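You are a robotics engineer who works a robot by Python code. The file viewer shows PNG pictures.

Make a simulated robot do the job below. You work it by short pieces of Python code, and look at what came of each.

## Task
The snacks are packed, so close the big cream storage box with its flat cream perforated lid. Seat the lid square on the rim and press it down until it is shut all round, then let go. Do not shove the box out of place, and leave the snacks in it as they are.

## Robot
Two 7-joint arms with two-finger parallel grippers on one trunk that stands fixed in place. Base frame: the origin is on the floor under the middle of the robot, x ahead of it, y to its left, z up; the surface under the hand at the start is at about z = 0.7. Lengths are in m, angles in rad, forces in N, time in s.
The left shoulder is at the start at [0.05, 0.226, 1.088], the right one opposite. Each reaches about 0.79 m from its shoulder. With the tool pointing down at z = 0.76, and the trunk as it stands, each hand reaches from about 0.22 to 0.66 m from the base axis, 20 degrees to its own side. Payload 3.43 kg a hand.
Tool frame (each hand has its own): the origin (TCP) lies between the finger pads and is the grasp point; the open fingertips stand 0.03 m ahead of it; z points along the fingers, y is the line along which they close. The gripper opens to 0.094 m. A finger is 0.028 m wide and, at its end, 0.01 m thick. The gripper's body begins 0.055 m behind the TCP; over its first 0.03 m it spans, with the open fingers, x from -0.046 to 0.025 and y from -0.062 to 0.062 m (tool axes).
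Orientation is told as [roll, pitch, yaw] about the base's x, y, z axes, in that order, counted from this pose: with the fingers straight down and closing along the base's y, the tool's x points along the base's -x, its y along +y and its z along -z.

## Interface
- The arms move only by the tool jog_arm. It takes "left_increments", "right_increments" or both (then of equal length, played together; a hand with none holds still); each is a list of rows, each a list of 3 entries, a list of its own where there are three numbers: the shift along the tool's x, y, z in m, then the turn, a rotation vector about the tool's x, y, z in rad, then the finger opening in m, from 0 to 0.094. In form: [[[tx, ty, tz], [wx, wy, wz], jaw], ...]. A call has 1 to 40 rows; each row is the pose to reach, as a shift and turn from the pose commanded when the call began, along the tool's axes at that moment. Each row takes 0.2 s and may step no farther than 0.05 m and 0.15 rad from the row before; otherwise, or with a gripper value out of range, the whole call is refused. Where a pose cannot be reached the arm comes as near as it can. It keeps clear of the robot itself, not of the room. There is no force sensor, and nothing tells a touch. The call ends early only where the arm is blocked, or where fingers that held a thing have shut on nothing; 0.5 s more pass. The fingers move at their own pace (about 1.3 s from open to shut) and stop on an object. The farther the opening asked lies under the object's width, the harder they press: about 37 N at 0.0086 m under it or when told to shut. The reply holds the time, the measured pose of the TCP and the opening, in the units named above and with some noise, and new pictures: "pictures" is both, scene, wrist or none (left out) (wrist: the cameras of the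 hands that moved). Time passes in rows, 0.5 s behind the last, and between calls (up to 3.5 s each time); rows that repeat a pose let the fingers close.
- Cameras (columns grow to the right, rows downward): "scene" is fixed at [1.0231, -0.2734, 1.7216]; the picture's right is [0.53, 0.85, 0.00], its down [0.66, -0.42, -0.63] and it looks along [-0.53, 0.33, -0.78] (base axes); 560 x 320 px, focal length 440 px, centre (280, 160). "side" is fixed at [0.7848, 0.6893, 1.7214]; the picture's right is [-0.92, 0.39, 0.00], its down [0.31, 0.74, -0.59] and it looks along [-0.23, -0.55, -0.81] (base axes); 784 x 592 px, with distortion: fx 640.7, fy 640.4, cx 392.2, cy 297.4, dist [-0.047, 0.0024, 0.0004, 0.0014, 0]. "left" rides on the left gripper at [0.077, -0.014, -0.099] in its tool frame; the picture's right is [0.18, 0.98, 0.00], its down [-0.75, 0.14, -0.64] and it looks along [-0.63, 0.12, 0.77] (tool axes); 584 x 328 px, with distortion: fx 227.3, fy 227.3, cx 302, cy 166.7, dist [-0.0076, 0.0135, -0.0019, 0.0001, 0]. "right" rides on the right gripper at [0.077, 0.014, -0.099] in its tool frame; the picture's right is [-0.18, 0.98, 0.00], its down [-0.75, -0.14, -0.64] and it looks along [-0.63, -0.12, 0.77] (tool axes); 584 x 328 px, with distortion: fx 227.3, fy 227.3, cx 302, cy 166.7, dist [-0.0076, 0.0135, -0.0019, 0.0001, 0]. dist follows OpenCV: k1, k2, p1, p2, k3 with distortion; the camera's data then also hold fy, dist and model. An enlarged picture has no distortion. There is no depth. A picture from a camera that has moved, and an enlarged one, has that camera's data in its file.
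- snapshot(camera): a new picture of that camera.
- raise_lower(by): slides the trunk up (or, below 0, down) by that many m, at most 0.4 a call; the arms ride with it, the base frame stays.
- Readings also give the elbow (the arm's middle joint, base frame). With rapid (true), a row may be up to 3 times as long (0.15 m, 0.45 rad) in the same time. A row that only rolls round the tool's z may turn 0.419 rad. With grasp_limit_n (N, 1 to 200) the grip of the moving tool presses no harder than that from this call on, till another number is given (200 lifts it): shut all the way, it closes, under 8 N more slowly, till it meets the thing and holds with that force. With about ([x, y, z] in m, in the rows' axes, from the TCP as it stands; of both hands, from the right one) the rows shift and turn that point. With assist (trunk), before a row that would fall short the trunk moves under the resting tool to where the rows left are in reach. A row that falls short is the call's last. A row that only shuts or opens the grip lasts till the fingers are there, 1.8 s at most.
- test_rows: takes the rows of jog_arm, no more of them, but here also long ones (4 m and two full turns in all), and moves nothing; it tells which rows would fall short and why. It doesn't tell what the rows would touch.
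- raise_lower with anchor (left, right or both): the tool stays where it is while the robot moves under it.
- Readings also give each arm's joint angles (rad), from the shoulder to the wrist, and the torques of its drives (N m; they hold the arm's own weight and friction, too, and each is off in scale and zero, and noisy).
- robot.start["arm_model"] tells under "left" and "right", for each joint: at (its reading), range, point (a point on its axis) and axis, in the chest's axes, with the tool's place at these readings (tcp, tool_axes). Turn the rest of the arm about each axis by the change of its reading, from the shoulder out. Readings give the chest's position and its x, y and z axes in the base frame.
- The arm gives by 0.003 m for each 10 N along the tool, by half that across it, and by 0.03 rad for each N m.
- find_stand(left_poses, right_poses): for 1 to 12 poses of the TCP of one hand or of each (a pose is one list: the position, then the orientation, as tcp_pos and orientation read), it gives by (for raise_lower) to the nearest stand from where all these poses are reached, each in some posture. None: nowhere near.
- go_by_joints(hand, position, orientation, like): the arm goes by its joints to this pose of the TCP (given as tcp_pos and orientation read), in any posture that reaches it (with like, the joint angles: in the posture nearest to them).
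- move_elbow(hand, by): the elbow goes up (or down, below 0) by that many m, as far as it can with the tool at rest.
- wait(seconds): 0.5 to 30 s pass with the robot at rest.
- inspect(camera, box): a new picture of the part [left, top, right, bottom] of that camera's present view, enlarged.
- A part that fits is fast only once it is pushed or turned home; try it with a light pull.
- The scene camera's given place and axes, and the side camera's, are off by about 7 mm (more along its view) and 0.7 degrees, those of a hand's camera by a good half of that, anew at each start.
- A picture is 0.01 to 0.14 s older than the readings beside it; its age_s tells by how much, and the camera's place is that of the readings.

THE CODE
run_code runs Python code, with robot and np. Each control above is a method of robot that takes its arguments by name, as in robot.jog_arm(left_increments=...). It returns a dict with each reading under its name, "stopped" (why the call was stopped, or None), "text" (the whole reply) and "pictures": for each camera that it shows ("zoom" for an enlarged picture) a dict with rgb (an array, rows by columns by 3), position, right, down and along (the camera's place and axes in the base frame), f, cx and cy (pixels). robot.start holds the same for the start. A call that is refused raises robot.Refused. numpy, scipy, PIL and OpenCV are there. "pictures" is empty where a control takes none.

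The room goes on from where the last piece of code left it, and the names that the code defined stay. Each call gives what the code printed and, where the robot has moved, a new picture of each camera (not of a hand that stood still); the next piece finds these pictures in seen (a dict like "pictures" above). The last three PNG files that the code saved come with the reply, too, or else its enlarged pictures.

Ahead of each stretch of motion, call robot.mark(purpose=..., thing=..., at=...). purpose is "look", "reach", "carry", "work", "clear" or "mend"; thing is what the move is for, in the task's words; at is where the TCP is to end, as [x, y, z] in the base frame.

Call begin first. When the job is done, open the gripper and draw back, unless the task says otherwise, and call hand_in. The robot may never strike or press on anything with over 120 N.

Request:
begin()

```text
The code runs in /workdir/runs/start0.
clock: 0.0
left_tcp_pos: [0.4022, 0.4007, 1.0493]
left_orientation: [0.0, 0.001, -0.001]
left_opening: 0.0938
left_joint angles: [-0.346, 2.08, 0.471, 1.719, 2.053, -1.574, 0.356]
left_joint torques: [8.69, 8.25, 5.22, -2.26, 0.01, 0.04, 0.07]
left_elbow: [0.1209, 0.4861, 1.2289]
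right_tcp_pos: [0.5101, -0.1078, 1.1191]
right_orientation: [0.001, -0.001, -0.003]
right_opening: 0.0941
right_joint angles: [1.876, 0.319, -1.309, 1.148, -1.436, 2.011, -2.243]
right_joint torques: [14.08, 1.28, 5.56, -1.74, 0.05, -0.03, -0.11]
right_elbow: [0.3268, -0.3024, 1.1816]
trunk travel left (down, up): [-0.116, 0.151]
chest position: [-0.0012, -0.0, 1.0883]
chest axes: [[1.0, -0.0002, 0.0], [0.0002, 1.0, 0.0], [0.0, 0.0, 1.0]]
at 0 s; pictures: scene, right, left, side
```

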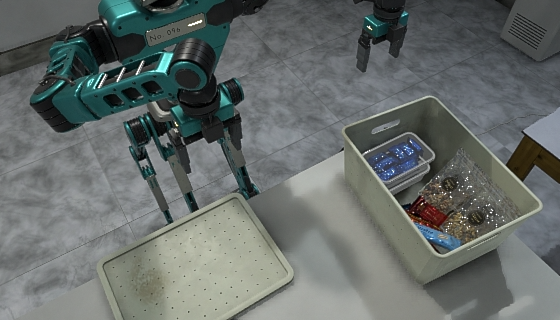

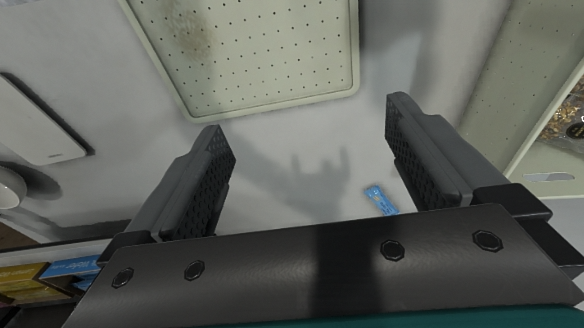

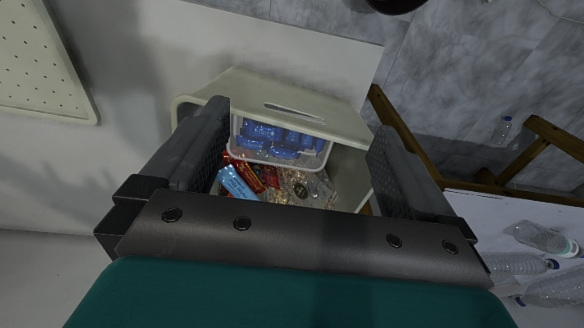

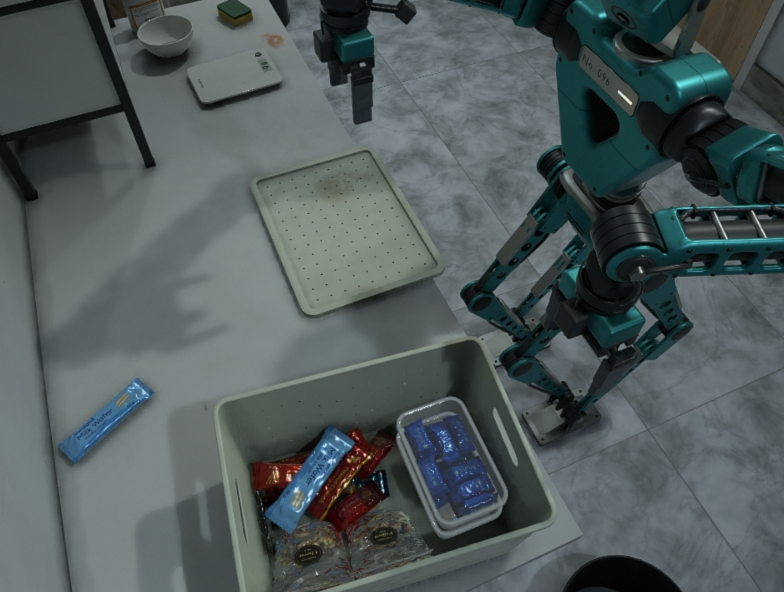

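```python
import pickle, json
from PIL import Image
s=robot.start
print(s.keys())
for k,v in s.items():
    if k not in('pictures',): print(k, v)
for k,v in s['pictures'].items():
    print(k,{a:(b if a!='rgb' else b.shape) for a,b in v.items()})
r1=robot.inspect(camera='side',box=[230,130,470,330])
r2=robot.inspect(camera='scene',box=[80,180,310,320])
print(r1['text'])
print({a:(b if a!='rgb' else b.shape) for a,b in r1['pictures']['zoom'].items()})
```

```text
dict_keys(['stopped', 'text', 'clock', 'left_tcp_pos', 'left_orientation', 'left_opening', 'left_joint angles', 'left_joint torques', 'left_elbow', 'right_tcp_pos', 'right_orientation', 'right_opening', 'right_joint angles', 'right_joint torques', 'right_elbow', 'trunk travel left (down, up)', 'chest position', 'chest axes', 'pictures', 'arm_model'])
stopped None
text clock: 0.0
left_tcp_pos: [0.4022, 0.4007, 1.0493]
left_orientation: [0.0, 0.001, -0.001]
left_opening: 0.0938
left_joint angles: [-0.346, 2.08, 0.471, 1.719, 2.053, -1.574, 0.356]
left_joint torques: [8.69, 8.25, 5.22, -2.26, 0.01, 0.04, 0.07]
left_elbow: [0.1209, 0.4861, 1.2289]
right_tcp_pos: [0.5101, -0.1078, 1.1191]
right_orientation: [0.001, -0.001, -0.003]
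right_opening: 0.0941
right_joint angles: [1.876, 0.319, -1.309, 1.148, -1.436, 2.011, -2.243]
right_joint torques: [14.08, 1.28, 5.56, -1.74, 0.05, -0.03, -0.11]
right_elbow: [0.3268, -0.3024, 1.1816]
trunk travel left (down, up): [-0.116, 0.151]
chest position: [-0.0012, -0.0, 1.0883]
chest axes: [[1.0, -0.0002, 0.0], [0.0002, 1.0, 0.0], [0.0, 0.0, 1.0]]
clock 0.0
left_tcp_pos [0.4022, 0.4007, 1.0493]
left_orientation [0.0, 0.001, -0.001]
left_opening 0.0938
left_joint angles [-0.346, 2.08, 0.471, 1.719, 2.053, -1.574, 0.356]
left_joint torques [8.69, 8.25, 5.22, -2.26, 0.01, 0.04, 0.07]
left_elbow [0.1209, 0.4861, 1.2289]
right_tcp_pos [0.5101, -0.1078, 1.1191]
right_orientation [0.001, -0.001, -0.003]
right_opening 0.0941
right_joint angles [1.876, 0.319, -1.309, 1.148, -1.436, 2.011, -2.243]
right_joint torques [14.08, 1.28, 5.56, -1.74, 0.05, -0.03, -0.11]
right_elbow [0.3268, -0.3024, 1.1816]
trunk travel left (down, up) [-0.116, 0.151]
chest position [-0.0012, -0.0, 1.0883]
chest axes [[1.0, -0.0002, 0.0], [0.0002, 1.0, 0.0], [0.0, 0.0, 1.0]]
arm_model {'left': {'at': [-0.34575, 2.07956, 0.47141, 1.71828, 2.05268, -1.57376, 0.35552], 'range': [[-1.15192, 2.96706], [-0.40143, 2.56563], [-2.56563, 2.56563], [0.03491, 2.51327], [-2.86234, 2.86234], [-2.00713, 2.00713], [-3.00197, 3.00197]], 'point': [[0.05, 0.1612, 0.0], [0.05, 0.2256, 0.0], [0.065, 0.3052, 0.0418], [0.1196, 0.4865, 0.1407], [0.2139, 0.4705, 0.1502], [0.4014, 0.401, 0.1509], [0.4014, 0.4011, 0.0959]], 'axis': [[0.0, -1.0, 0.0], [0.9408, 0.0, -0.3389], [-0.1651, -0.8733, -0.4583], [0.1637, 0.434, -0.8859], [-0.9378, 0.3473, -0.0032], [-0.3473, -0.9378, -0.0005], [-0.0003, -0.0004, 1.0]], 'slides': [False, False, False, False, False, False, False], 'tcp': [0.4015, 0.4011, -0.0391], 'tool_axes': [[-1.0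, -0.0008, -0.0003], [-0.0008, 1.0, 0.0004], [0.0003, 0.0004, -1.0]]}, 'right': {'at': [1.87623, 0.31905, -1.30917, 1.1479, -1.43588, 2.00992, -2.2431], 'range': [[-1.15192, 2.96706], [-0.40143, 2.56563], [-2.56563, 2.56563], [0.03491, 2.51327], [-2.86234, 2.86234], [-2.00713, 2.00713], [-3.00197, 3.00197]], 'point': [[0.05, -0.1612, 0.0], [0.05, -0.2256, 0.0], [0.1325, -0.2542, 0.026], [0.3293, -0.3026, 0.0935], [0.3972, -0.2492, 0.1359], [0.51, -0.1077, 0.2209], [0.51, -0.1077, 0.1659]], 'axis': [[0.0, -1.0, 0.0], [0.3006, 0.0, -0.9537], [0.9056, -0.3136, 0.2855], [-0.3678, -0.2456, 0.8969], [0.5642, 0.7077, 0.4252], [-0.7819, 0.6234, 0.0001], [-0.0001, 0.0001, -1.0]], 'slides': [False, False, False, False, False, False, False], 'tcp': [0.51, -0.1077, 0.0309], 'tool_axes': [[-1.0, 0.0007, 0.0001], [0.0007, 1.0, 0.0001], [-0.0001, 0.0001, -1.0]]}}
scene {'position': array([ 1.0231, -0.2734,  1.7216]), 'right': array([0.5339, 0.8456, 0.    ]), 'down': array([ 0.6593, -0.4163, -0.6261]), 'along': array([-0.5294,  0.3342, -0.7798]), 'f': 439.6, 'cx': 280.0, 'cy': 160.0, 'age_s': 0.039, 'rgb': (320, 560, 3)}
right {'position': array([ 0.4321, -0.093 ,  1.2188]), 'right': array([ 0.1843,  0.9828, -0.    ]), 'down': array([ 0.7536, -0.1413,  0.6419]), 'along': array([ 0.6309, -0.1184, -0.7667]), 'f': 227.3, 'cx': 302.0, 'cy': 166.7, 'fy': 227.3, 'dist': array([-0.0076,  0.0135, -0.0019,  0.0001,  0.    ]), 'model': 'radial', 'age_s': 0.023, 'rgb': (328, 584, 3)}
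left {'position': array([0.3231, 0.3861, 1.1477]), 'right': array([-0.1852,  0.9827, -0.    ]), 'down': array([0.7537, 0.1421, 0.6417]), 'along': array([ 0.6306,  0.1188, -0.767 ]), 'f': 227.3, 'cx': 302.0, 'cy': 166.7, 'fy': 227.3, 'dist': array([-0.0076,  0.0135, -0.0019,  0.0001,  0.    ]), 'model': 'radial', 'age_s': 0.039, 'rgb': (328, 584, 3)}
side {'position': array([0.7848, 0.6893, 1.7214]), 'right': array([-0.922 ,  0.3871,  0.    ]), 'down': array([ 0.3119,  0.7428, -0.5924]), 'along': array([-0.2293, -0.5462, -0.8056]), 'f': 640.7, 'cx': 392.2, 'cy': 297.4, 'fy': 640.4, 'dist': array([-0.047 ,  0.0024,  0.0004,  0.0014,  0.    ]), 'model': 'radial', 'age_s': 0.025, 'rgb': (592, 784, 3)}
2.94 times; it has an f, cx and cy of its own
{'position': array([0.7848, 0.6893, 1.7214]), 'right': array([-0.922 ,  0.3871,  0.    ]), 'down': array([ 0.3119,  0.7428, -0.5924]), 'along': array([-0.2293, -0.5462, -0.8056]), 'f': 1880.5, 'cx': 517.4, 'cy': 495.0, 'age_s': 0.025, 'rgb': (591, 784, 3)}
at 0 s; pictures: 002_zoom.png, 003_zoom.png
```

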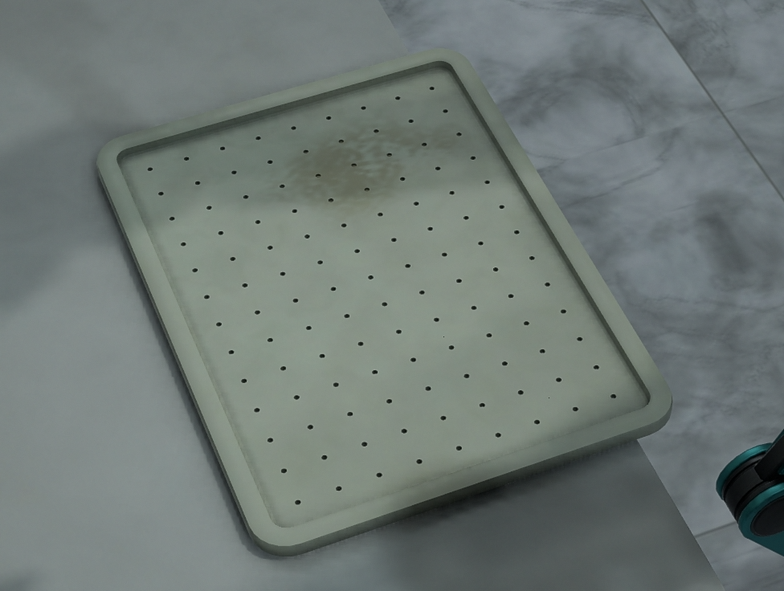

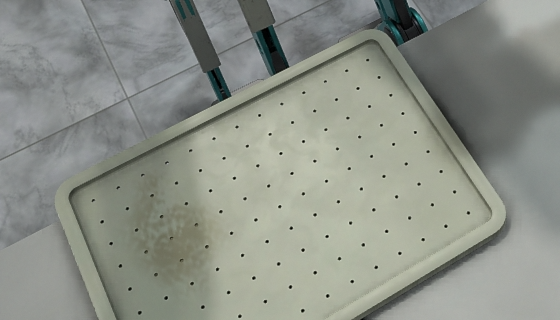

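```python
import cv2
Z={}
def zoom(name,cam,box,save=True):
    r=robot.inspect(camera=cam,box=box)
    p=r['pictures']['zoom']; Z[name]=p
    if save: Image.fromarray(p['rgb']).save(name+'.png')
    return p
def ray(p,u,v):
    fy=p.get('fy',p['f'])
    if 'dist' in p and p['dist'] is not None:
        K=np.array([[p['f'],0,p['cx']],[0,fy,p['cy']],[0,0,1]])
        x,y=cv2.undistortPoints(np.array([[[u,v]]],float),K,np.array(p['dist'],float))[0,0]
    else:
        x=(u-p['cx'])/p['f']; y=(v-p['cy'])/fy
    d=np.array(p['along'])+x*np.array(p['right'])+y*np.array(p['down'])
    return np.array(p['position'],float),d/np.linalg.norm(d)
def onz(p,u,v,z):
    o,d=ray(p,u,v); return o+d*(z-o[2])/d[2]
def tri(obs):
    A=np.zeros((3,3));b=np.zeros(3);rs=[]
    for p,u,v in obs:
        o,d=ray(p,u,v);M=np.eye(3)-np.outer(d,d);A+=M;b+=M@o;rs.append((o,M))
    X=np.linalg.solve(A,b)
    return X,[round(float(np.linalg.norm(M@(X-o))),4) for o,M in rs]
def proj(p,X):
    X=np.atleast_2d(X)-np.array(p['position'])
    c=np.stack([X@p['right'],X@p['down'],X@p['along']],1)
    fy=p.get('fy',p['f'])
    K=np.array([[p['f'],0,p['cx']],[0,fy,p['cy']],[0,0,1]])
    d=np.array(p['dist'],float) if 'dist' in p else np.zeros(5)
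    return cv2.projectPoints(c,np.zeros(3),np.zeros(3),K,d)[0][:,0]
Z['lid_side']=r1['pictures']['zoom'];Z['lid_scene']=r2['pictures']['zoom']
P0=s['pictures']
zoom('box_side','side',[200,320,580,592])
zoom('box_scene','scene',[320,85,560,295])
zoom('box_left','left',[150,50,410,230])
np.set_printoptions(precision=4,suppress=True)
```

```text
at 0 s; pictures: box_side.png, box_scene.png, box_left.png
```

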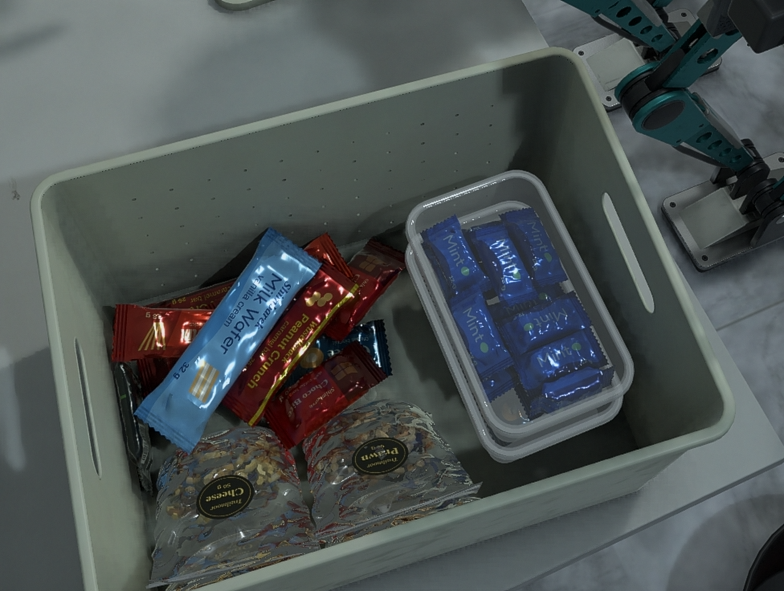

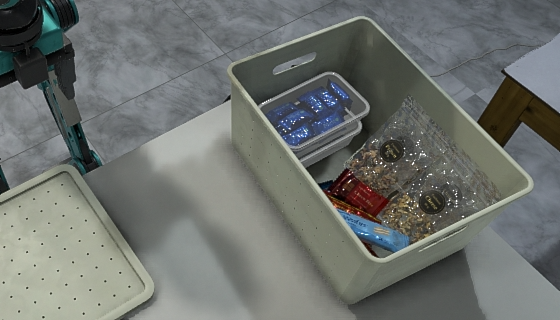

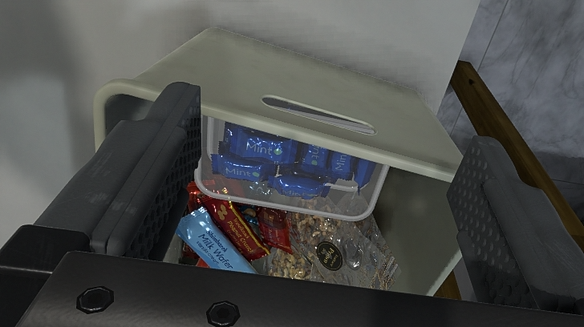

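```python
a,b=Z['lid_side'],Z['lid_scene']
for u,v in [((432,88),(93,200)),((613,396),(367,59)),((298,502),(469,213))]:
    print(tri([(a,*u),(b,*v)]))
a,b=Z['box_side'],Z['box_scene']
for u,v in [((573,52),(229,67)),((729,425),(362,17)),((37,185),(378,262))]:
    print(tri([(a,*u),(b,*v)]))
zoom('lid_right','right',[110,0,380,150])
zoom('lid_left','left',[0,0,200,140])
zoom('lid_c1','side',[400,240,460,290])
```

```text
(array([ 0.4146, -0.3679,  0.7314]), [0.0023, 0.0023])
(array([ 0.4105, -0.0372,  0.7253]), [0.002, 0.002])
(array([ 0.6371, -0.0375,  0.7232]), [0.0013, 0.0013])
(array([0.4676, 0.2615, 0.9098]), [0.0035, 0.0035])
(array([0.498 , 0.5378, 0.9038]), [0.0006, 0.0006])
(array([0.8551, 0.214 , 0.9099]), [0.0008, 0.0008])
at 0 s; pictures: lid_right.png, lid_left.png, lid_c1.png
```

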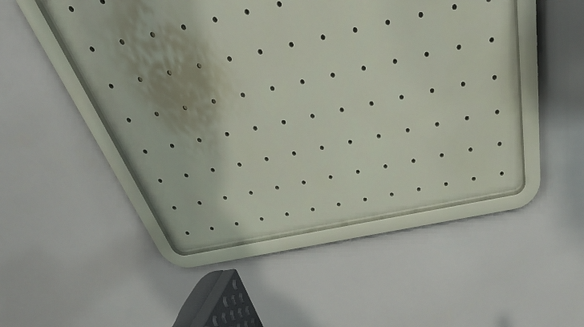

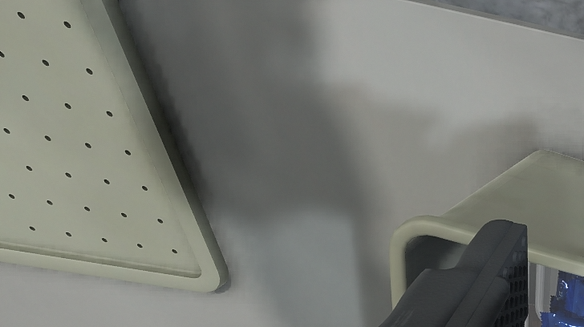

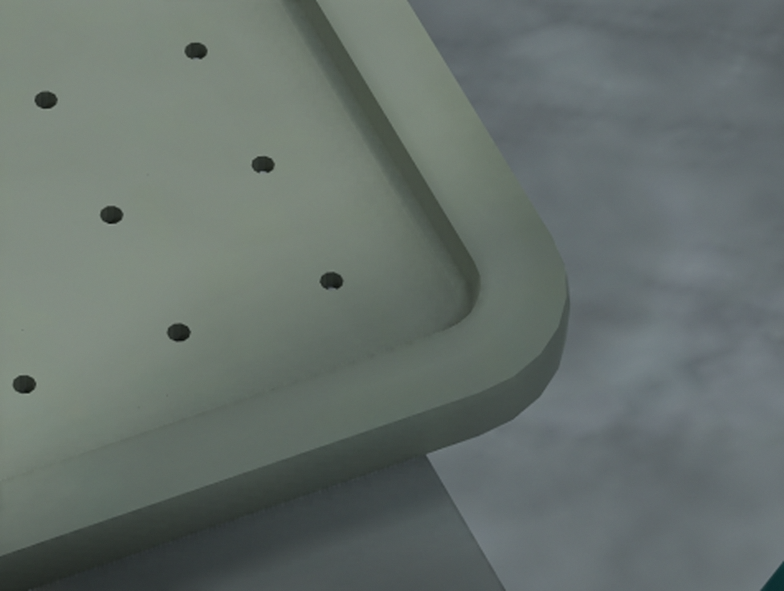

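```python
from scipy import ndimage as ni
from scipy.optimize import least_squares
from scipy.spatial.transform import Rotation as Ro
def blobs(p,k=15,thr=0.25):
    g=cv2.cvtColor(p['rgb'],cv2.COLOR_RGB2GRAY).astype(np.float32)
    bg=cv2.medianBlur(g.astype(np.uint8),k*2+1).astype(np.float32)
    d=(bg-g)/np.maximum(bg,1)
    lab,n=ni.label(d>thr)
    out=[]
    for i,sl in enumerate(ni.find_objects(lab)):
        h,w=sl[0].stop-sl[0].start,sl[1].stop-sl[1].start
        if h>k or w>k: continue
        if sl[0].start<2 or sl[1].start<2 or sl[0].stop>g.shape[0]-2 or sl[1].stop>g.shape[1]-2: continue
        s2=(slice(sl[0].start-1,sl[0].stop+1),slice(sl[1].start-1,sl[1].stop+1))
        ww=np.clip(d[s2]-0.08,0,None); c=ni.center_of_mass(ww)
        out.append((c[1]+s2[1].start,c[0]+s2[0].start))
    return np.array(out)
G=np.array([(i,j) for i in range(9) for j in range(13)],float) # i along +x, j along +y
def match(p,seeds,tol=4,**kw):
    B=blobs(p,**kw)
    H=cv2.findHomography(np.array([q[0] for q in seeds],float),np.array([q[1] for q in seeds],float))[0]
    for it in range(4):
        Q=cv2.perspectiveTransform(G[None],H)[0]
        D=np.linalg.norm(Q[:,None]-B[None],axis=2); j=D.argmin(1); ok=D.min(1)<(tol if it<3 else 1.5)
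        H=cv2.findHomography(G[ok],B[j[ok]])[0]
    Q=cv2.perspectiveTransform(G[None],H)[0]
    print(ok.sum(),np.sqrt(((Q[ok]-B[j[ok]])**2).mean()))
    return G[ok],B[j[ok]]
M={}
M['lid_side']=match(Z['lid_side'],[((8,0),(150,169)),((0,0),(432,88)),((0,12),(613,396)),((8,12),(298,502))])
M['lid_scene']=match(Z['lid_scene'],[((0,0),(93,200)),((0,12),(367,59)),((8,12),(469,213)),((5,0),(140,312))])
M['lid_right']=match(Z['lid_right'],[((8,0),(187,233)),((8,12),(501,173)),((4,12),(492,40)),((2,0),(92,49))])
M['lid_left']=match(Z['lid_left'],[((8,12),(174,251)),((8,8),(32,228)),((2,12),(68,24)),((4,10),(25,97))])
zoom('bc1','side',[445,320,515,372]);zoom('bc2','side',[505,485,585,545]);zoom('bc3','side',[195,380,265,432])
```

```text
117 0.057221228263344026
107 0.07835309739465732
84 0.09256832253750669
25 0.03911991170355896
at 0 s; pictures: bc1.png, bc2.png, bc3.png
```

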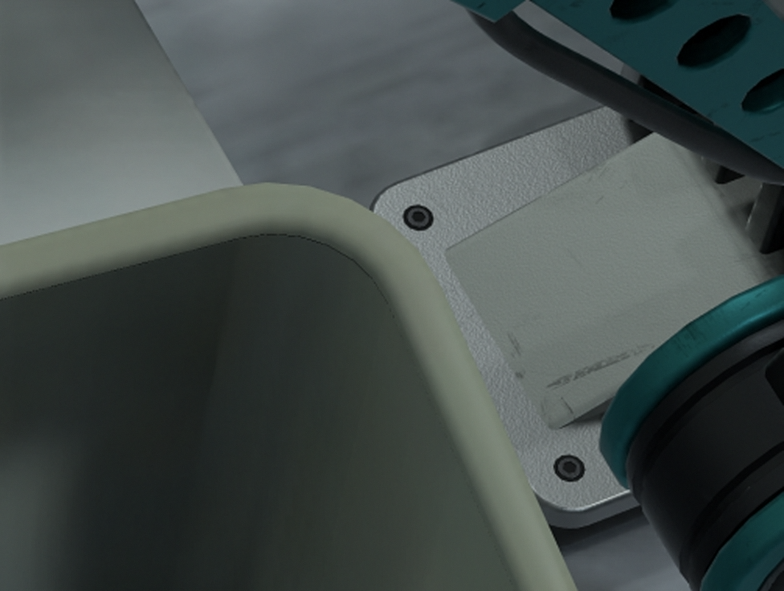

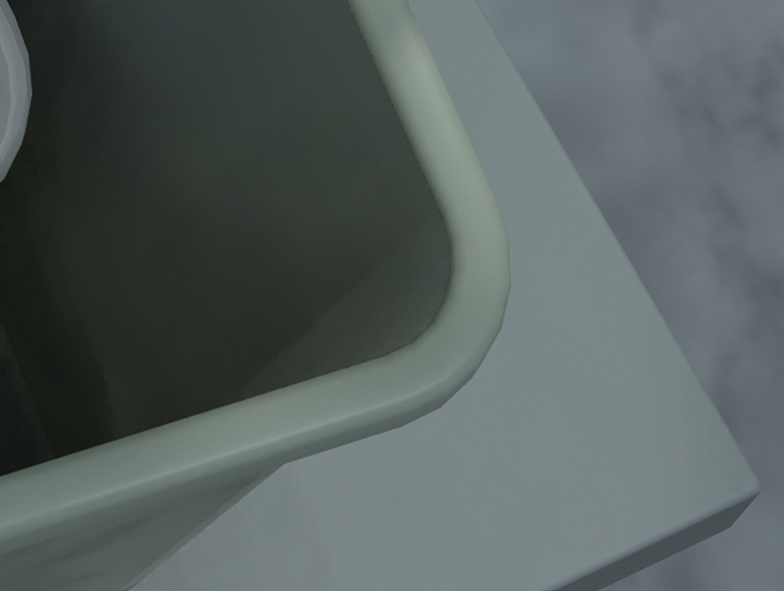

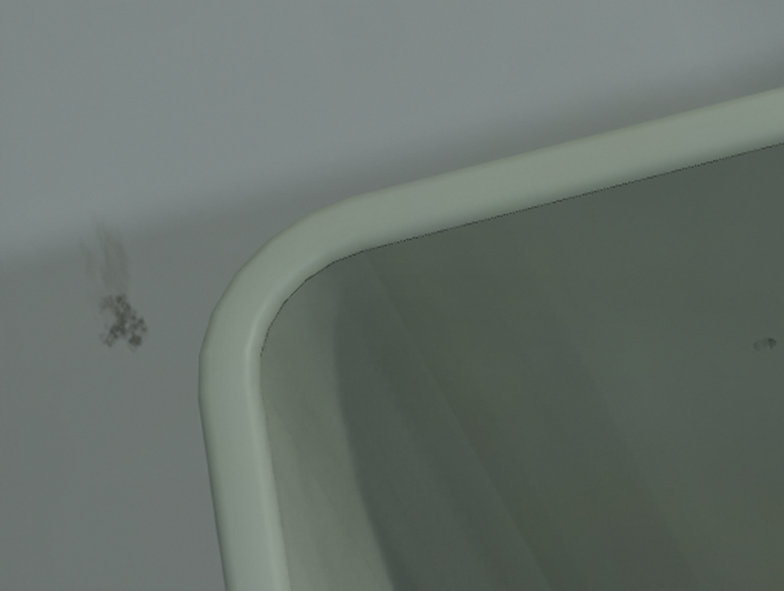

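```python
def Rtool(o): return Ro.from_euler('xyz',o).as_matrix()@np.diag([-1.,1,-1])
for h in('left','right'):
    T=np.array(s[h+'_tcp_pos']);R=Rtool(s[h+'_orientation'])
    pts=np.array([[x,y,0.03] for y in(-0.052,0.052) for x in(0,)])@R.T+T
    for c in('scene','side'): print(h,c,proj(P0[c],pts))
zoom('fl_scene','scene',[335,20,425,80]);zoom('fr_scene','scene',[160,130,270,200]);zoom('fr_side','side',[300,50,410,135])
```

```text
left scene [[358.8565  67.287 ]
 [390.9808  53.1807]]
left side [[560.5033 330.5715]
 [605.0048 395.8117]]
right scene [[182.6108 165.7121]
 [232.8777 142.8224]]
right side [[346.022   87.4115]
 [369.2484 125.0889]]
at 0 s; pictures: fl_scene.png, fr_scene.png, fr_side.png
```

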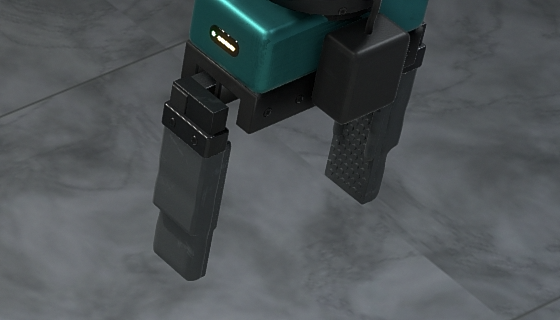

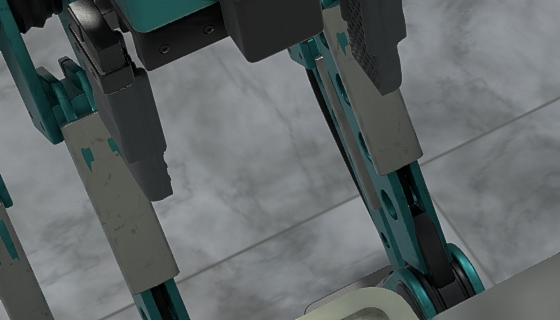

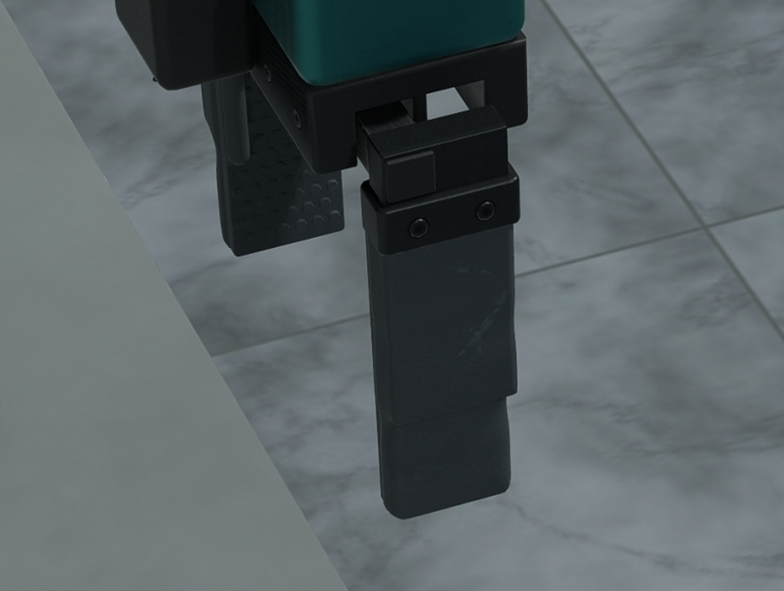

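```python
CAMS=['scene','side','right','left']
def corr(p,c):
    # c: 6 params in camera axes (t, r)
    q=dict(p);B=np.stack([p['right'],p['down'],p['along']],1)
    U,_,Vt=np.linalg.svd(B);B=U@Vt
    q['position']=np.array(p['position'])+B@c[:3]
    B2=B@Ro.from_rotvec(c[3:6]).as_matrix()
    q['right'],q['down'],q['along']=B2.T
    return q
def toolpt(h,p,rd=s): return np.array(rd[h+'_tcp_pos'])+Rtool(rd[h+'_orientation'])@np.array(p)
known=[('side','fr_side',toolpt('right',[0,-0.047,0.03]),(290.5,243),8),('side','fr_side',toolpt('right',[0,0.056,0.03]),(453,505),8),
('scene','fl_scene',toolpt('left',[0,-0.056,0.03]),(172.5,267),3.5),('scene','fl_scene',toolpt('left',[0,0.047,0.03]),(344.5,190),3.5),('scene','fr_scene',toolpt('right',[0,0.047,0.03]),(367,78),5)]
def Rz(a): return Ro.from_rotvec([0,0,a]).as_matrix()
def holes(L,g): return np.c_[(g[:,0]-4)*L[4],(g[:,1]-6)*L[5],np.zeros(len(g))]@Rz(L[3]).T+L[:3]
def res(x):
    C={c:x[6*i:6*i+6] for i,c in enumerate(CAMS)};L=x[24:30];r=[]
    for c in CAMS:
        k=1 if c in('scene','side') else .55
        r+=list(C[c]/(k*np.array([.005,.005,.008,.008,.008,.008])))
        g,uv=M['lid_'+c]
        r+=list(((proj(corr(Z['lid_'+c],C[c]),holes(L,g))-uv)/0.3).ravel())
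    for c,n,X,uv,sg in known: r+=list((proj(corr(Z[n],C[c]),X)[0]-uv)/sg)
    return np.array(r)
x0=np.r_[np.zeros(24),0.525,-0.2,0.726,0,0.028,0.0275]
f=least_squares(res,x0,x_scale=0.01)
cov=np.linalg.inv(f.jac.T@f.jac)
print(f.x[:24].reshape(4,6));print(f.x[24:],np.sqrt(np.diag(cov))[24:]);print(f.fun[-10:],f.cost)
C={c:f.x[6*i:6*i+6] for i,c in enumerate(CAMS)};L=f.x[24:30]
a,b=corr(Z['box_side'],C['side']),corr(Z['box_scene'],C['scene'])
for u,v in [((573,52),(229,67)),((729,425),(362,17)),((37,185),(378,262))]:
    print(tri([(a,*u),(b,*v)]))
```

```text
[[-0.0004 -0.0112 -0.0095 -0.0067 -0.0063  0.    ]
 [ 0.0033  0.0025  0.0011 -0.0039  0.0063  0.0054]
 [-0.0019 -0.0006  0.0134  0.0029  0.0039  0.0061]
 [-0.0011  0.0035 -0.0009 -0.0013  0.0004 -0.0041]]
[ 0.5097 -0.2101  0.705  -0.0009  0.0289  0.0285] [0.0011 0.0016 0.0024 0.002  0.0001 0.0001]
[-0.2308  0.0839 -0.5235 -0.2439  0.3259 -0.1617 -0.3603  0.2675  0.0914
 -0.1571] 34.658562635790744
(array([0.4562, 0.2658, 0.8999]), [0.0006, 0.0006])
(array([0.489 , 0.5444, 0.8956]), [0.0038, 0.0038])
(array([0.8492, 0.2182, 0.9029]), [0.0012, 0.0012])
at 0 s; pictures: none, as the robot has not moved
```

```python
zoom('f_right','right',[160,70,460,238]);zoom('f_left','left',[160,70,460,238])
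for h in('right','left'):
    pts=np.array([toolpt(h,[x,y,0.03]) for y in(-0.047,0.047) for x in(-0.014,0.014)])
    print(h,proj(Z['f_'+h],pts),proj(corr(Z['f_'+h],C[h]),pts))
    im=cv2.resize(Z['f_'+h]['rgb'],None,fx=2,fy=2,interpolation=cv2.INTER_CUBIC)
    im=(255*(im/255.)**0.7).astype(np.uint8)
    for u,v in proj(Z['f_'+h],pts): cv2.circle(im,(int(2*u),int(2*v)),2,(255,0,0),-1)
    for u,v in proj(corr(Z['f_'+h],C[h]),pts): cv2.circle(im,(int(2*u),int(2*v)),2,(0,255,0),-1)
    Image.fromarray(im).save('f_'+h+'.png')
```

```text
right [[158.9867 173.6009]
 [129.6305 108.4208]
 [416.259  135.188 ]
 [417.9004  59.7445]] [[152.3319 176.2636]
 [118.9744 104.7976]
 [433.3203 132.6424]
 [437.3134  48.76  ]]
left [[135.0226 139.0915]
 [133.5706  64.0562]
 [392.7306 178.4812]
 [422.4064 113.9229]] [[139.0852 128.2634]
 [138.4425  52.431 ]
 [394.9467 169.145 ]
 [425.0029 103.9985]]
at 0 s; pictures: f_right.png, f_left.png
```

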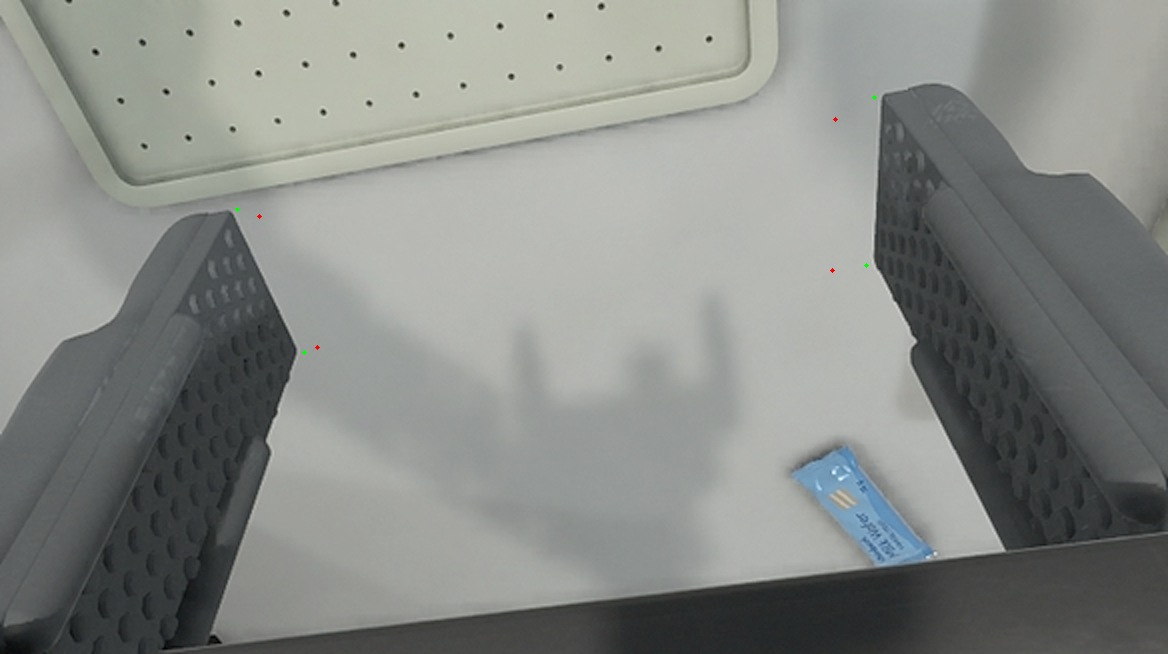

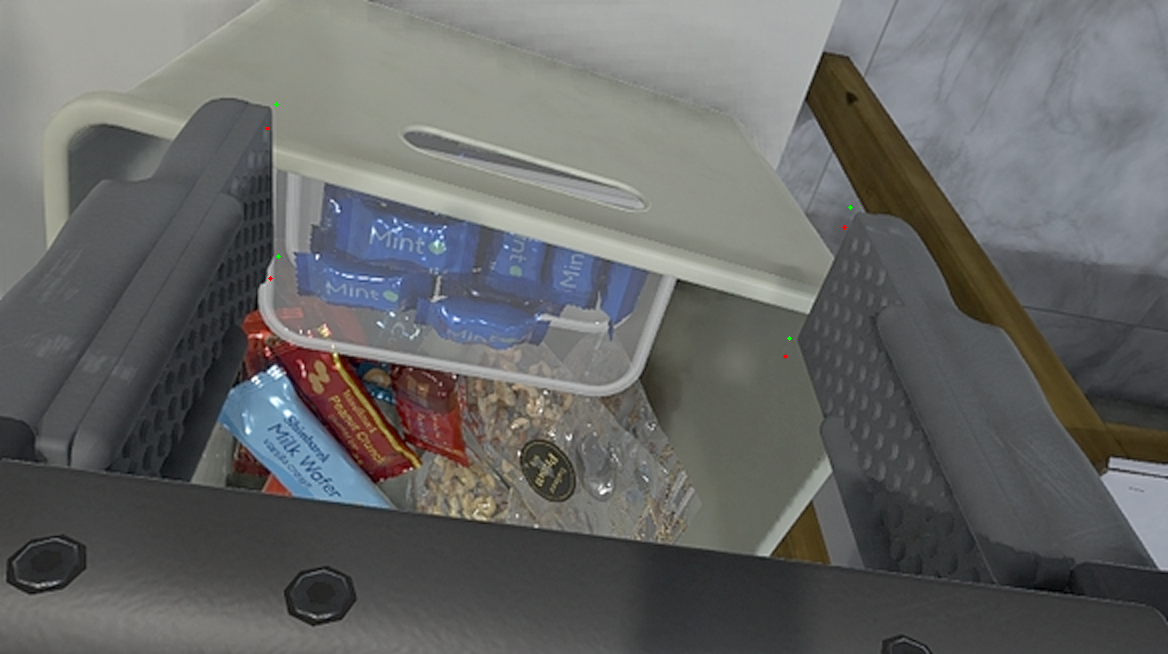

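```python
known=known[:5]
for h,uvs in(('right',[(297,351),(230,211),(875,263),(883,94)]),('left',[(274,258),(271,107),(798,340),(860,212)])):
    pts=[toolpt(h,[x,y,0.03]) for y in(-0.047,0.047) for x in(-0.0135,0.0135)]
    for X,uv in zip(pts,uvs): known.append((h,'f_'+h,X,np.array(uv)/2,2.0))
f=least_squares(res,f.x,x_scale=0.01)
cov=np.linalg.inv(f.jac.T@f.jac)
print(f.x[:24].reshape(4,6));print(f.x[24:],np.sqrt(np.diag(cov))[24:]);print(f.fun[-26:],f.cost)
C={c:f.x[6*i:6*i+6] for i,c in enumerate(CAMS)};L=f.x[24:30]
def ortho(p,c,yaw,hx,hy,res_=0.0005,gam=1):
    # image: right = local +y, down = local +x
    xs=np.arange(-hx,hx,res_);ys=np.arange(-hy,hy,res_)
    X,Y=np.meshgrid(xs,ys,indexing='ij')
    Rm=Rz(yaw) if np.isscalar(yaw) else yaw
    P=np.c_[X.ravel(),Y.ravel(),0*X.ravel()]@Rm.T+c
    uv=proj(p,P).reshape(*X.shape,2).astype(np.float32)
    im=cv2.remap(p['rgb'],uv[...,0],uv[...,1],cv2.INTER_LINEAR)
    return (255*(im/255.)**gam).astype(np.uint8)
cb=np.array([0.669,0.381,0.90]);yb=-0.12
ims=[ortho(corr(Z['box_'+c],C[c]),cb,yb,0.23,0.175) for c in('side','scene')]
Image.fromarray(np.hstack(ims)).save('o1.png')
ims=[ortho(corr(Z['lid_'+c],C[c]),L[:3]+[0,0,0.009],L[3],0.17,0.23,0.0007) for c in('side','scene','right','left')]
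Image.fromarray(np.vstack([np.hstack(ims[:2]),np.hstack(ims[2:])])).save('o2.png')
```

```text
[[-0.0011 -0.0102 -0.0088 -0.0074 -0.0056 -0.0005]
 [ 0.0027  0.0038  0.0028 -0.0037  0.0059  0.0054]
 [-0.0018 -0.0006  0.0157  0.0039  0.0035  0.0058]
 [-0.0013  0.0028  0.0019 -0.0006 -0.0007 -0.0049]]
[ 0.5107 -0.2104  0.7032 -0.0009  0.0289  0.0285] [0.0007 0.0006 0.0009 0.0015 0.     0.    ]
[ 0.1719 -0.8099 -0.072  -1.1451  0.3884 -1.2207 -0.278  -0.7571  0.0842
 -0.9032  0.6171 -0.1339  0.888  -0.1952 -0.8349 -0.3744 -0.7188  0.6145
  0.3187 -0.399   0.6636  0.1057 -0.2234  0.0441 -0.7704  0.1246] 40.51063456565658
at 0 s; pictures: o1.png, o2.png
```

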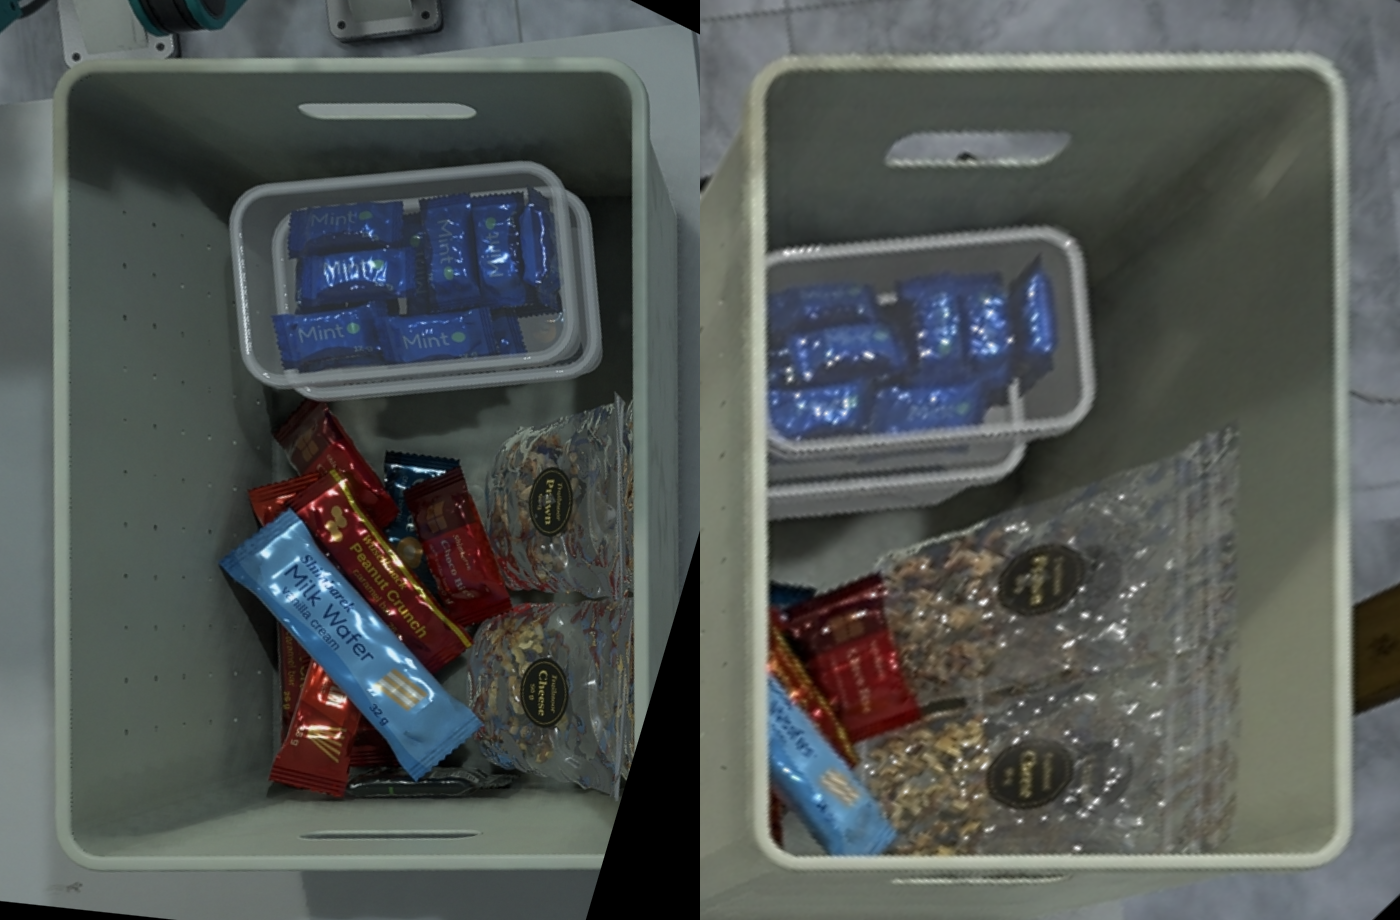

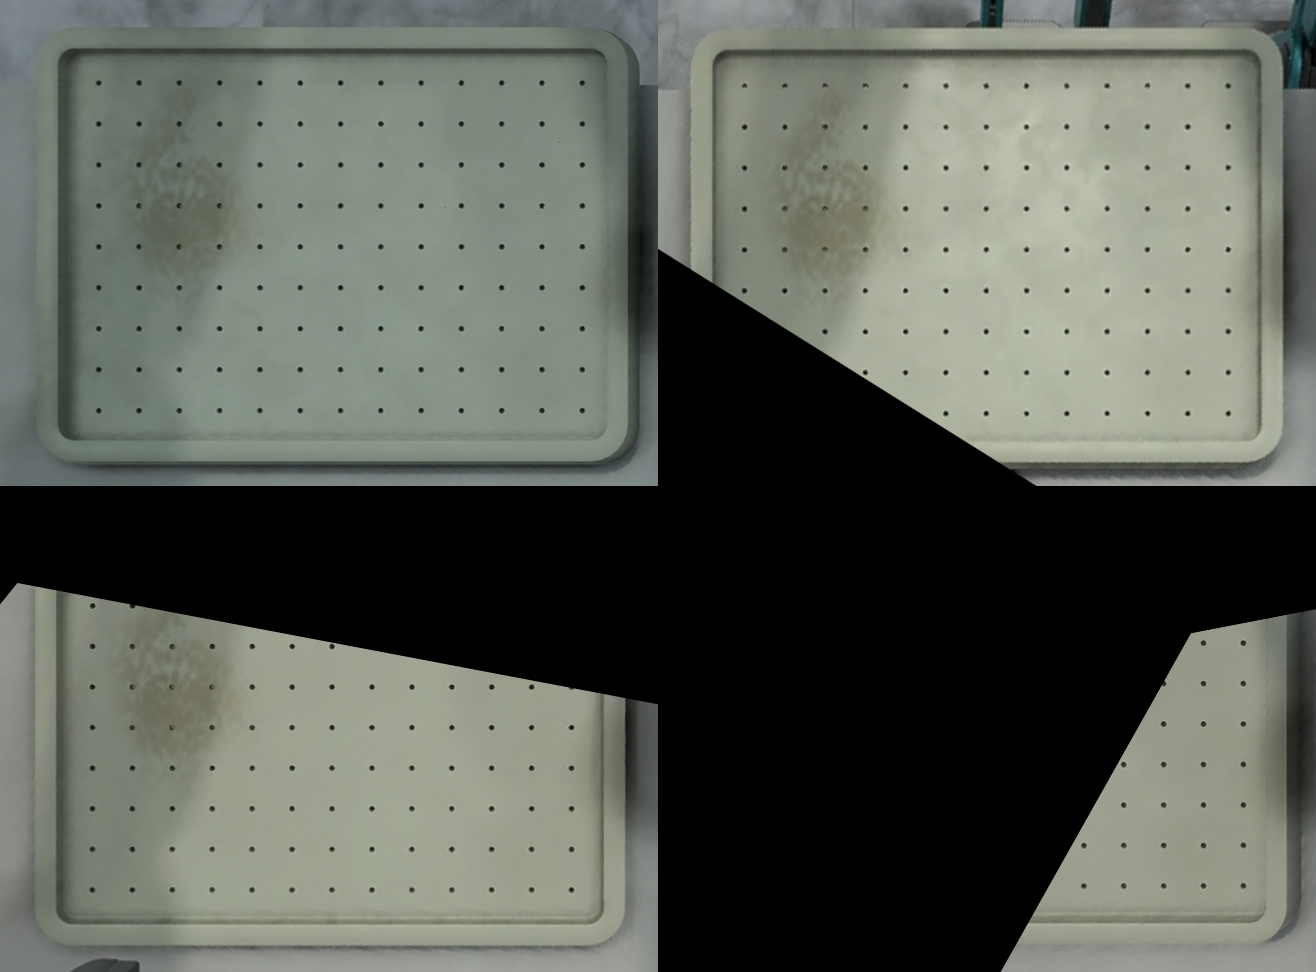

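```python
def ori(R): return Ro.from_matrix(R@np.diag([-1.,1,-1])).as_euler('xyz')
def Rside(psi,up=1,pitch=0):
    z=np.array([np.cos(psi)*np.cos(pitch),np.sin(psi)*np.cos(pitch),-np.sin(pitch)])
    x=up*np.array([-np.sin(psi),np.cos(psi),0]);y=np.cross(z,x)
    return np.stack([x,y,z],1)
cmd={h:(np.array(s[h+'_tcp_pos']),Rtool([0,0,0])) for h in('left','right')}
def rows(h,poses):
    p0,R0=cmd[h]
    return [[list(map(float,R0.T@(p-p0))),list(map(float,Ro.from_matrix(R0.T@R).as_rotvec())),float(j)] for p,R,j in poses]
def slerp(Ra,Rb,t): return Ra@Ro.from_rotvec(t*Ro.from_matrix(Ra.T@Rb).as_rotvec()).as_matrix()
cl=np.array([L[0],L[1],0.7063]);th=np.pi/2-0.12
cbx=np.array([0.670,0.381,0.92])
for g,d in((0.05,-20),(0.06,-12),(0.03,-28)):
  for up in(1,-1):
    dl=np.radians(d);o=np.array([-0.149,g,0])
    pg=cl+o;Rg=Rside(dl,up);pp=cbx+Rz(th)@o;Rp=Rz(th)@Rg
    print('==',g,d,up,pg,pp)
    print(robot.find_stand(right_poses=[list(map(float,np.r_[pg,ori(Rg)])),list(map(float,np.r_[pp,ori(Rp)]))])['text'])
    ps=[(pg-0.06*Rg[:,2]+[0,0,0.1],Rg,0.06),(pg-0.055*Rg[:,2],Rg,0.06),(pg,Rg,0.06),(pg+[0.03,0,0.25],Rg,0.06),(pp+[0,0,0.04],Rp,0.06),(pp,Rp,0.06),(pp-0.06*Rp[:,2],Rp,0.06)]
    print(robot.test_rows(right_increments=rows('right',ps))['text'])
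```

```text
== 0.05 -20 1 [ 0.3617 -0.1604  0.7063] [0.6025 0.2391 0.92  ]
by: None
right hand would fall short: row 1, 2, 3, 4, 5, 6, 7 (row 1: joint 4 at its end (1 is at the shoulder); short by 0.184 m and 1.134 rad; another posture of the arm reaches the last pose; with assist the robot looks for a place from which the rows are in reach)
== 0.05 -20 -1 [ 0.3617 -0.1604  0.7063] [0.6025 0.2391 0.92  ]
by: -0.1
right hand would fall short: row 1, 2, 3, 4, 5, 6, 7 (row 1: joint 3, 6 at its end (1 is at the shoulder); short by 0.056 m and 0.279 rad; another posture of the arm reaches the last pose; with assist the robot looks for a place from which the rows are in reach)
== 0.06 -12 1 [ 0.3617 -0.1504  0.7063] [0.5926 0.2403 0.92  ]
by: None
right hand would fall short: row 1, 2, 3, 4, 5, 6, 7 (row 1: joint 4 at its end (1 is at the shoulder); short by 0.184 m and 1.082 rad; another posture of the arm reaches the last pose; with assist the robot looks for a place from which the rows are in reach)
== 0.06 -12 -1 [ 0.3617 -0.1504  0.7063] [0.5926 0.2403 0.92  ]
by: -0.1
right hand would fall short: row 1, 2, 3, 4, 5, 6, 7 (row 1: joint 3, 6 at its end (1 is at the shoulder); short by 0.066 m and 0.349 rad; another posture of the arm reaches the last pose; with assist the robot looks for a place from which the rows are in reach)
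== 0.03 -28 1 [ 0.3617 -0.1804  0.7063] [0.6224 0.2367 0.92  ]
by: -0.1
right hand would fall short: row 1, 2, 3, 4, 5, 6, 7 (row 1: joint 4 at its end (1 is at the shoulder); short by 0.183 m and 1.169 rad; another posture of the arm reaches the last pose; with assist the robot looks for a place from which the rows are in reach)
== 0.03 -28 -1 [ 0.3617 -0.1804  0.7063] [0.6224 0.2367 0.92  ]
by: -0.1
right hand would fall short: row 1, 2, 3, 4, 5, 6, 7 (row 1: joint 3, 6 at its end (1 is at the shoulder); short by 0.051 m and 0.244 rad; another posture of the arm reaches the last pose; with assist the robot looks for a place from which the rows are in reach)
at 0 s; pictures: scene, side
```

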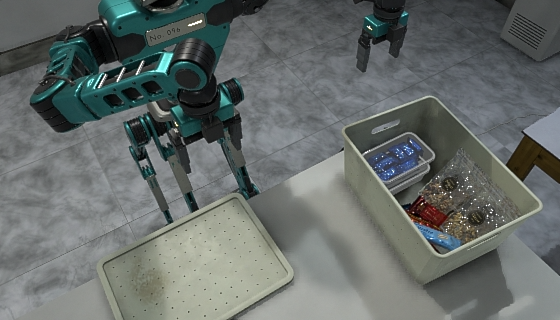

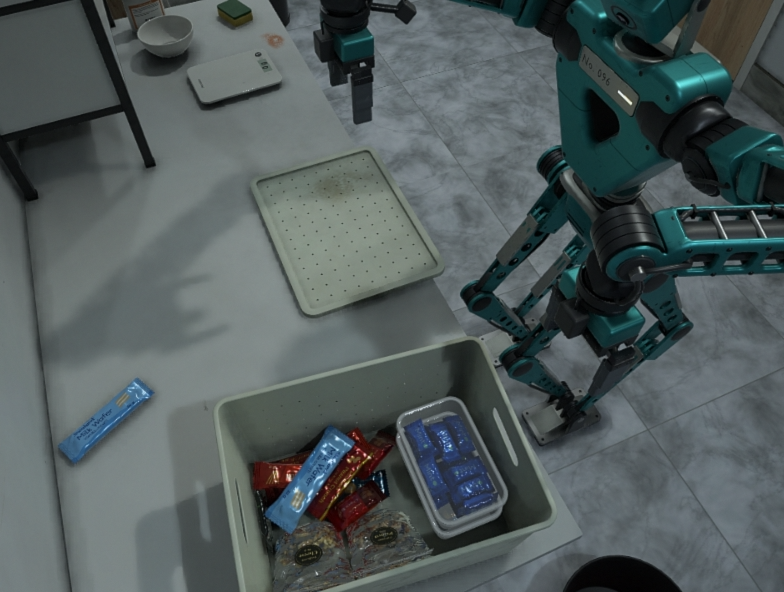

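```python
AM=s['arm_model'];chest=np.array([0.0,0,1.0883])
def rot(a,t):
    a=a/np.linalg.norm(a);K=np.array([[0,-a[2],a[1]],[a[2],0,-a[0]],[-a[1],a[0],0]])
    return np.eye(3)+np.sin(t)*K+(1-np.cos(t))*K@K
def fk(h,q,dz=0):
    m=AM[h];R=np.eye(3);t=chest+[0,0,dz];pts=[];axs=[]
    for i in range(7):
        a=np.array(m['axis'][i]);p=np.array(m['point'][i]);Ri=rot(a,q[i]-m['at'][i])
        pts.append(R@p+t);axs.append(R@a)
        t=t+R@(p-Ri@p);R=R@Ri
    return R@np.array(m['tcp'])+t,R@np.array(m['tool_axes']).T,np.array(pts),np.array(axs)
def ik(h,p,R,q0,dz=0,n=80):
    q=np.array(q0,float);lo,hi=np.array(AM[h]['range']).T
    for _ in range(n):
        P,Rr,pts,axs=fk(h,q,dz)
        e=np.r_[p-P,0.2*Ro.from_matrix(R@Rr.T).as_rotvec()]
        if np.linalg.norm(e)<2e-4: return q,True
        J=np.vstack([np.cross(axs,P-pts).T,0.2*axs.T])
        dq=J.T@np.linalg.solve(J@J.T+1e-4*np.eye(6),e)
        dq*=min(1,0.4/np.abs(dq).max());q=np.clip(q+dq,lo,hi)
    return q,False
rng=np.random.default_rng(0)
def sols(h,p,R,dz=0,N=40):
    lo,hi=np.array(AM[h]['range']).T;out=[]
    for _ in range(N):
        q,ok=ik(h,p,R,rng.uniform(lo,hi),dz,40)
        if ok: out.append(q)
    return sorted(out,key=lambda q:(np.sign(q[5]),q[1]))
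g,d=0.05,-20
for up in(1,-1):
    dl=np.radians(d);o=np.array([-0.149,g,0])
    pg=cl+o;Rg=Rside(dl,up);pp=cbx+Rz(th)@o;Rp=Rz(th)@Rg
    for nm,p,R in(('pre',pg-0.05*Rg[:,2],Rg),('grasp',pg,Rg),('place',pp,Rp)):
        print('==',up,nm,robot.find_stand(right_poses=[list(map(float,np.r_[p,ori(R)]))])['text'])
        if nm!='grasp':
            for q in sols('right',p,R)[::3]: print(np.round(q,2),np.round(fk('right',q)[2][3],2))
```

```text
== 1 pre by: None
[-0.69 -0.4  -0.14  1.73 -2.84 -0.64 -2.22] [-0.11 -0.1   0.86]
[ 0.1   0.48 -1.42  1.73  1.79  1.72  0.3 ] [ 0.08 -0.35  0.81]
== 1 grasp by: None
== 1 place by: -0.1
[ 1.51 -0.32 -2.4   0.68 -1.4  -0.57 -1.16] [ 0.33 -0.12  1.06]
[ 1.09 -0.23 -1.22  0.68  2.86 -0.27 -0.37] [ 0.31 -0.14  0.96]
[ 1.25 -0.21 -1.65  0.68 -2.42 -0.31 -0.94] [ 0.33 -0.14  1.  ]
[ 1.05 -0.25 -1.09  0.68 -0.58  0.29  2.94] [ 0.31 -0.13  0.95]
[ 1.1  -0.23 -1.23  0.68 -0.26  0.27  2.76] [ 0.31 -0.14  0.96]
== -1 pre by: None
[-0.39  0.24 -0.77  1.73 -1.8  -1.19  0.3 ] [-0.05 -0.28  0.81]
[ 0.12  0.48 -1.44  1.73 -1.33 -1.74  0.31] [ 0.09 -0.35  0.81]
[-0.16  0.4  -1.09  1.73  1.59  1.47 -2.87] [ 0.01 -0.33  0.8 ]
== -1 grasp by: 0.0
== -1 place by: -0.1
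[ 1.55 -0.37 -2.57  0.68 -1.24 -0.64  2.01] [ 0.33 -0.1   1.07]
[ 1.09 -0.23 -1.22  0.68  2.86 -0.27  2.77] [ 0.31 -0.14  0.96]
[ 1.18 -0.21 -1.44  0.68 -2.86 -0.27  2.44] [ 0.32 -0.14  0.98]
[ 1.41 -0.25 -2.08  0.68  1.4   0.45 -1.16] [ 0.33 -0.13  1.03]
[ 1.16 -0.21 -1.39  0.68  0.14  0.26 -0.62] [ 0.32 -0.14  0.97]
at 0 s; pictures: scene, side
```

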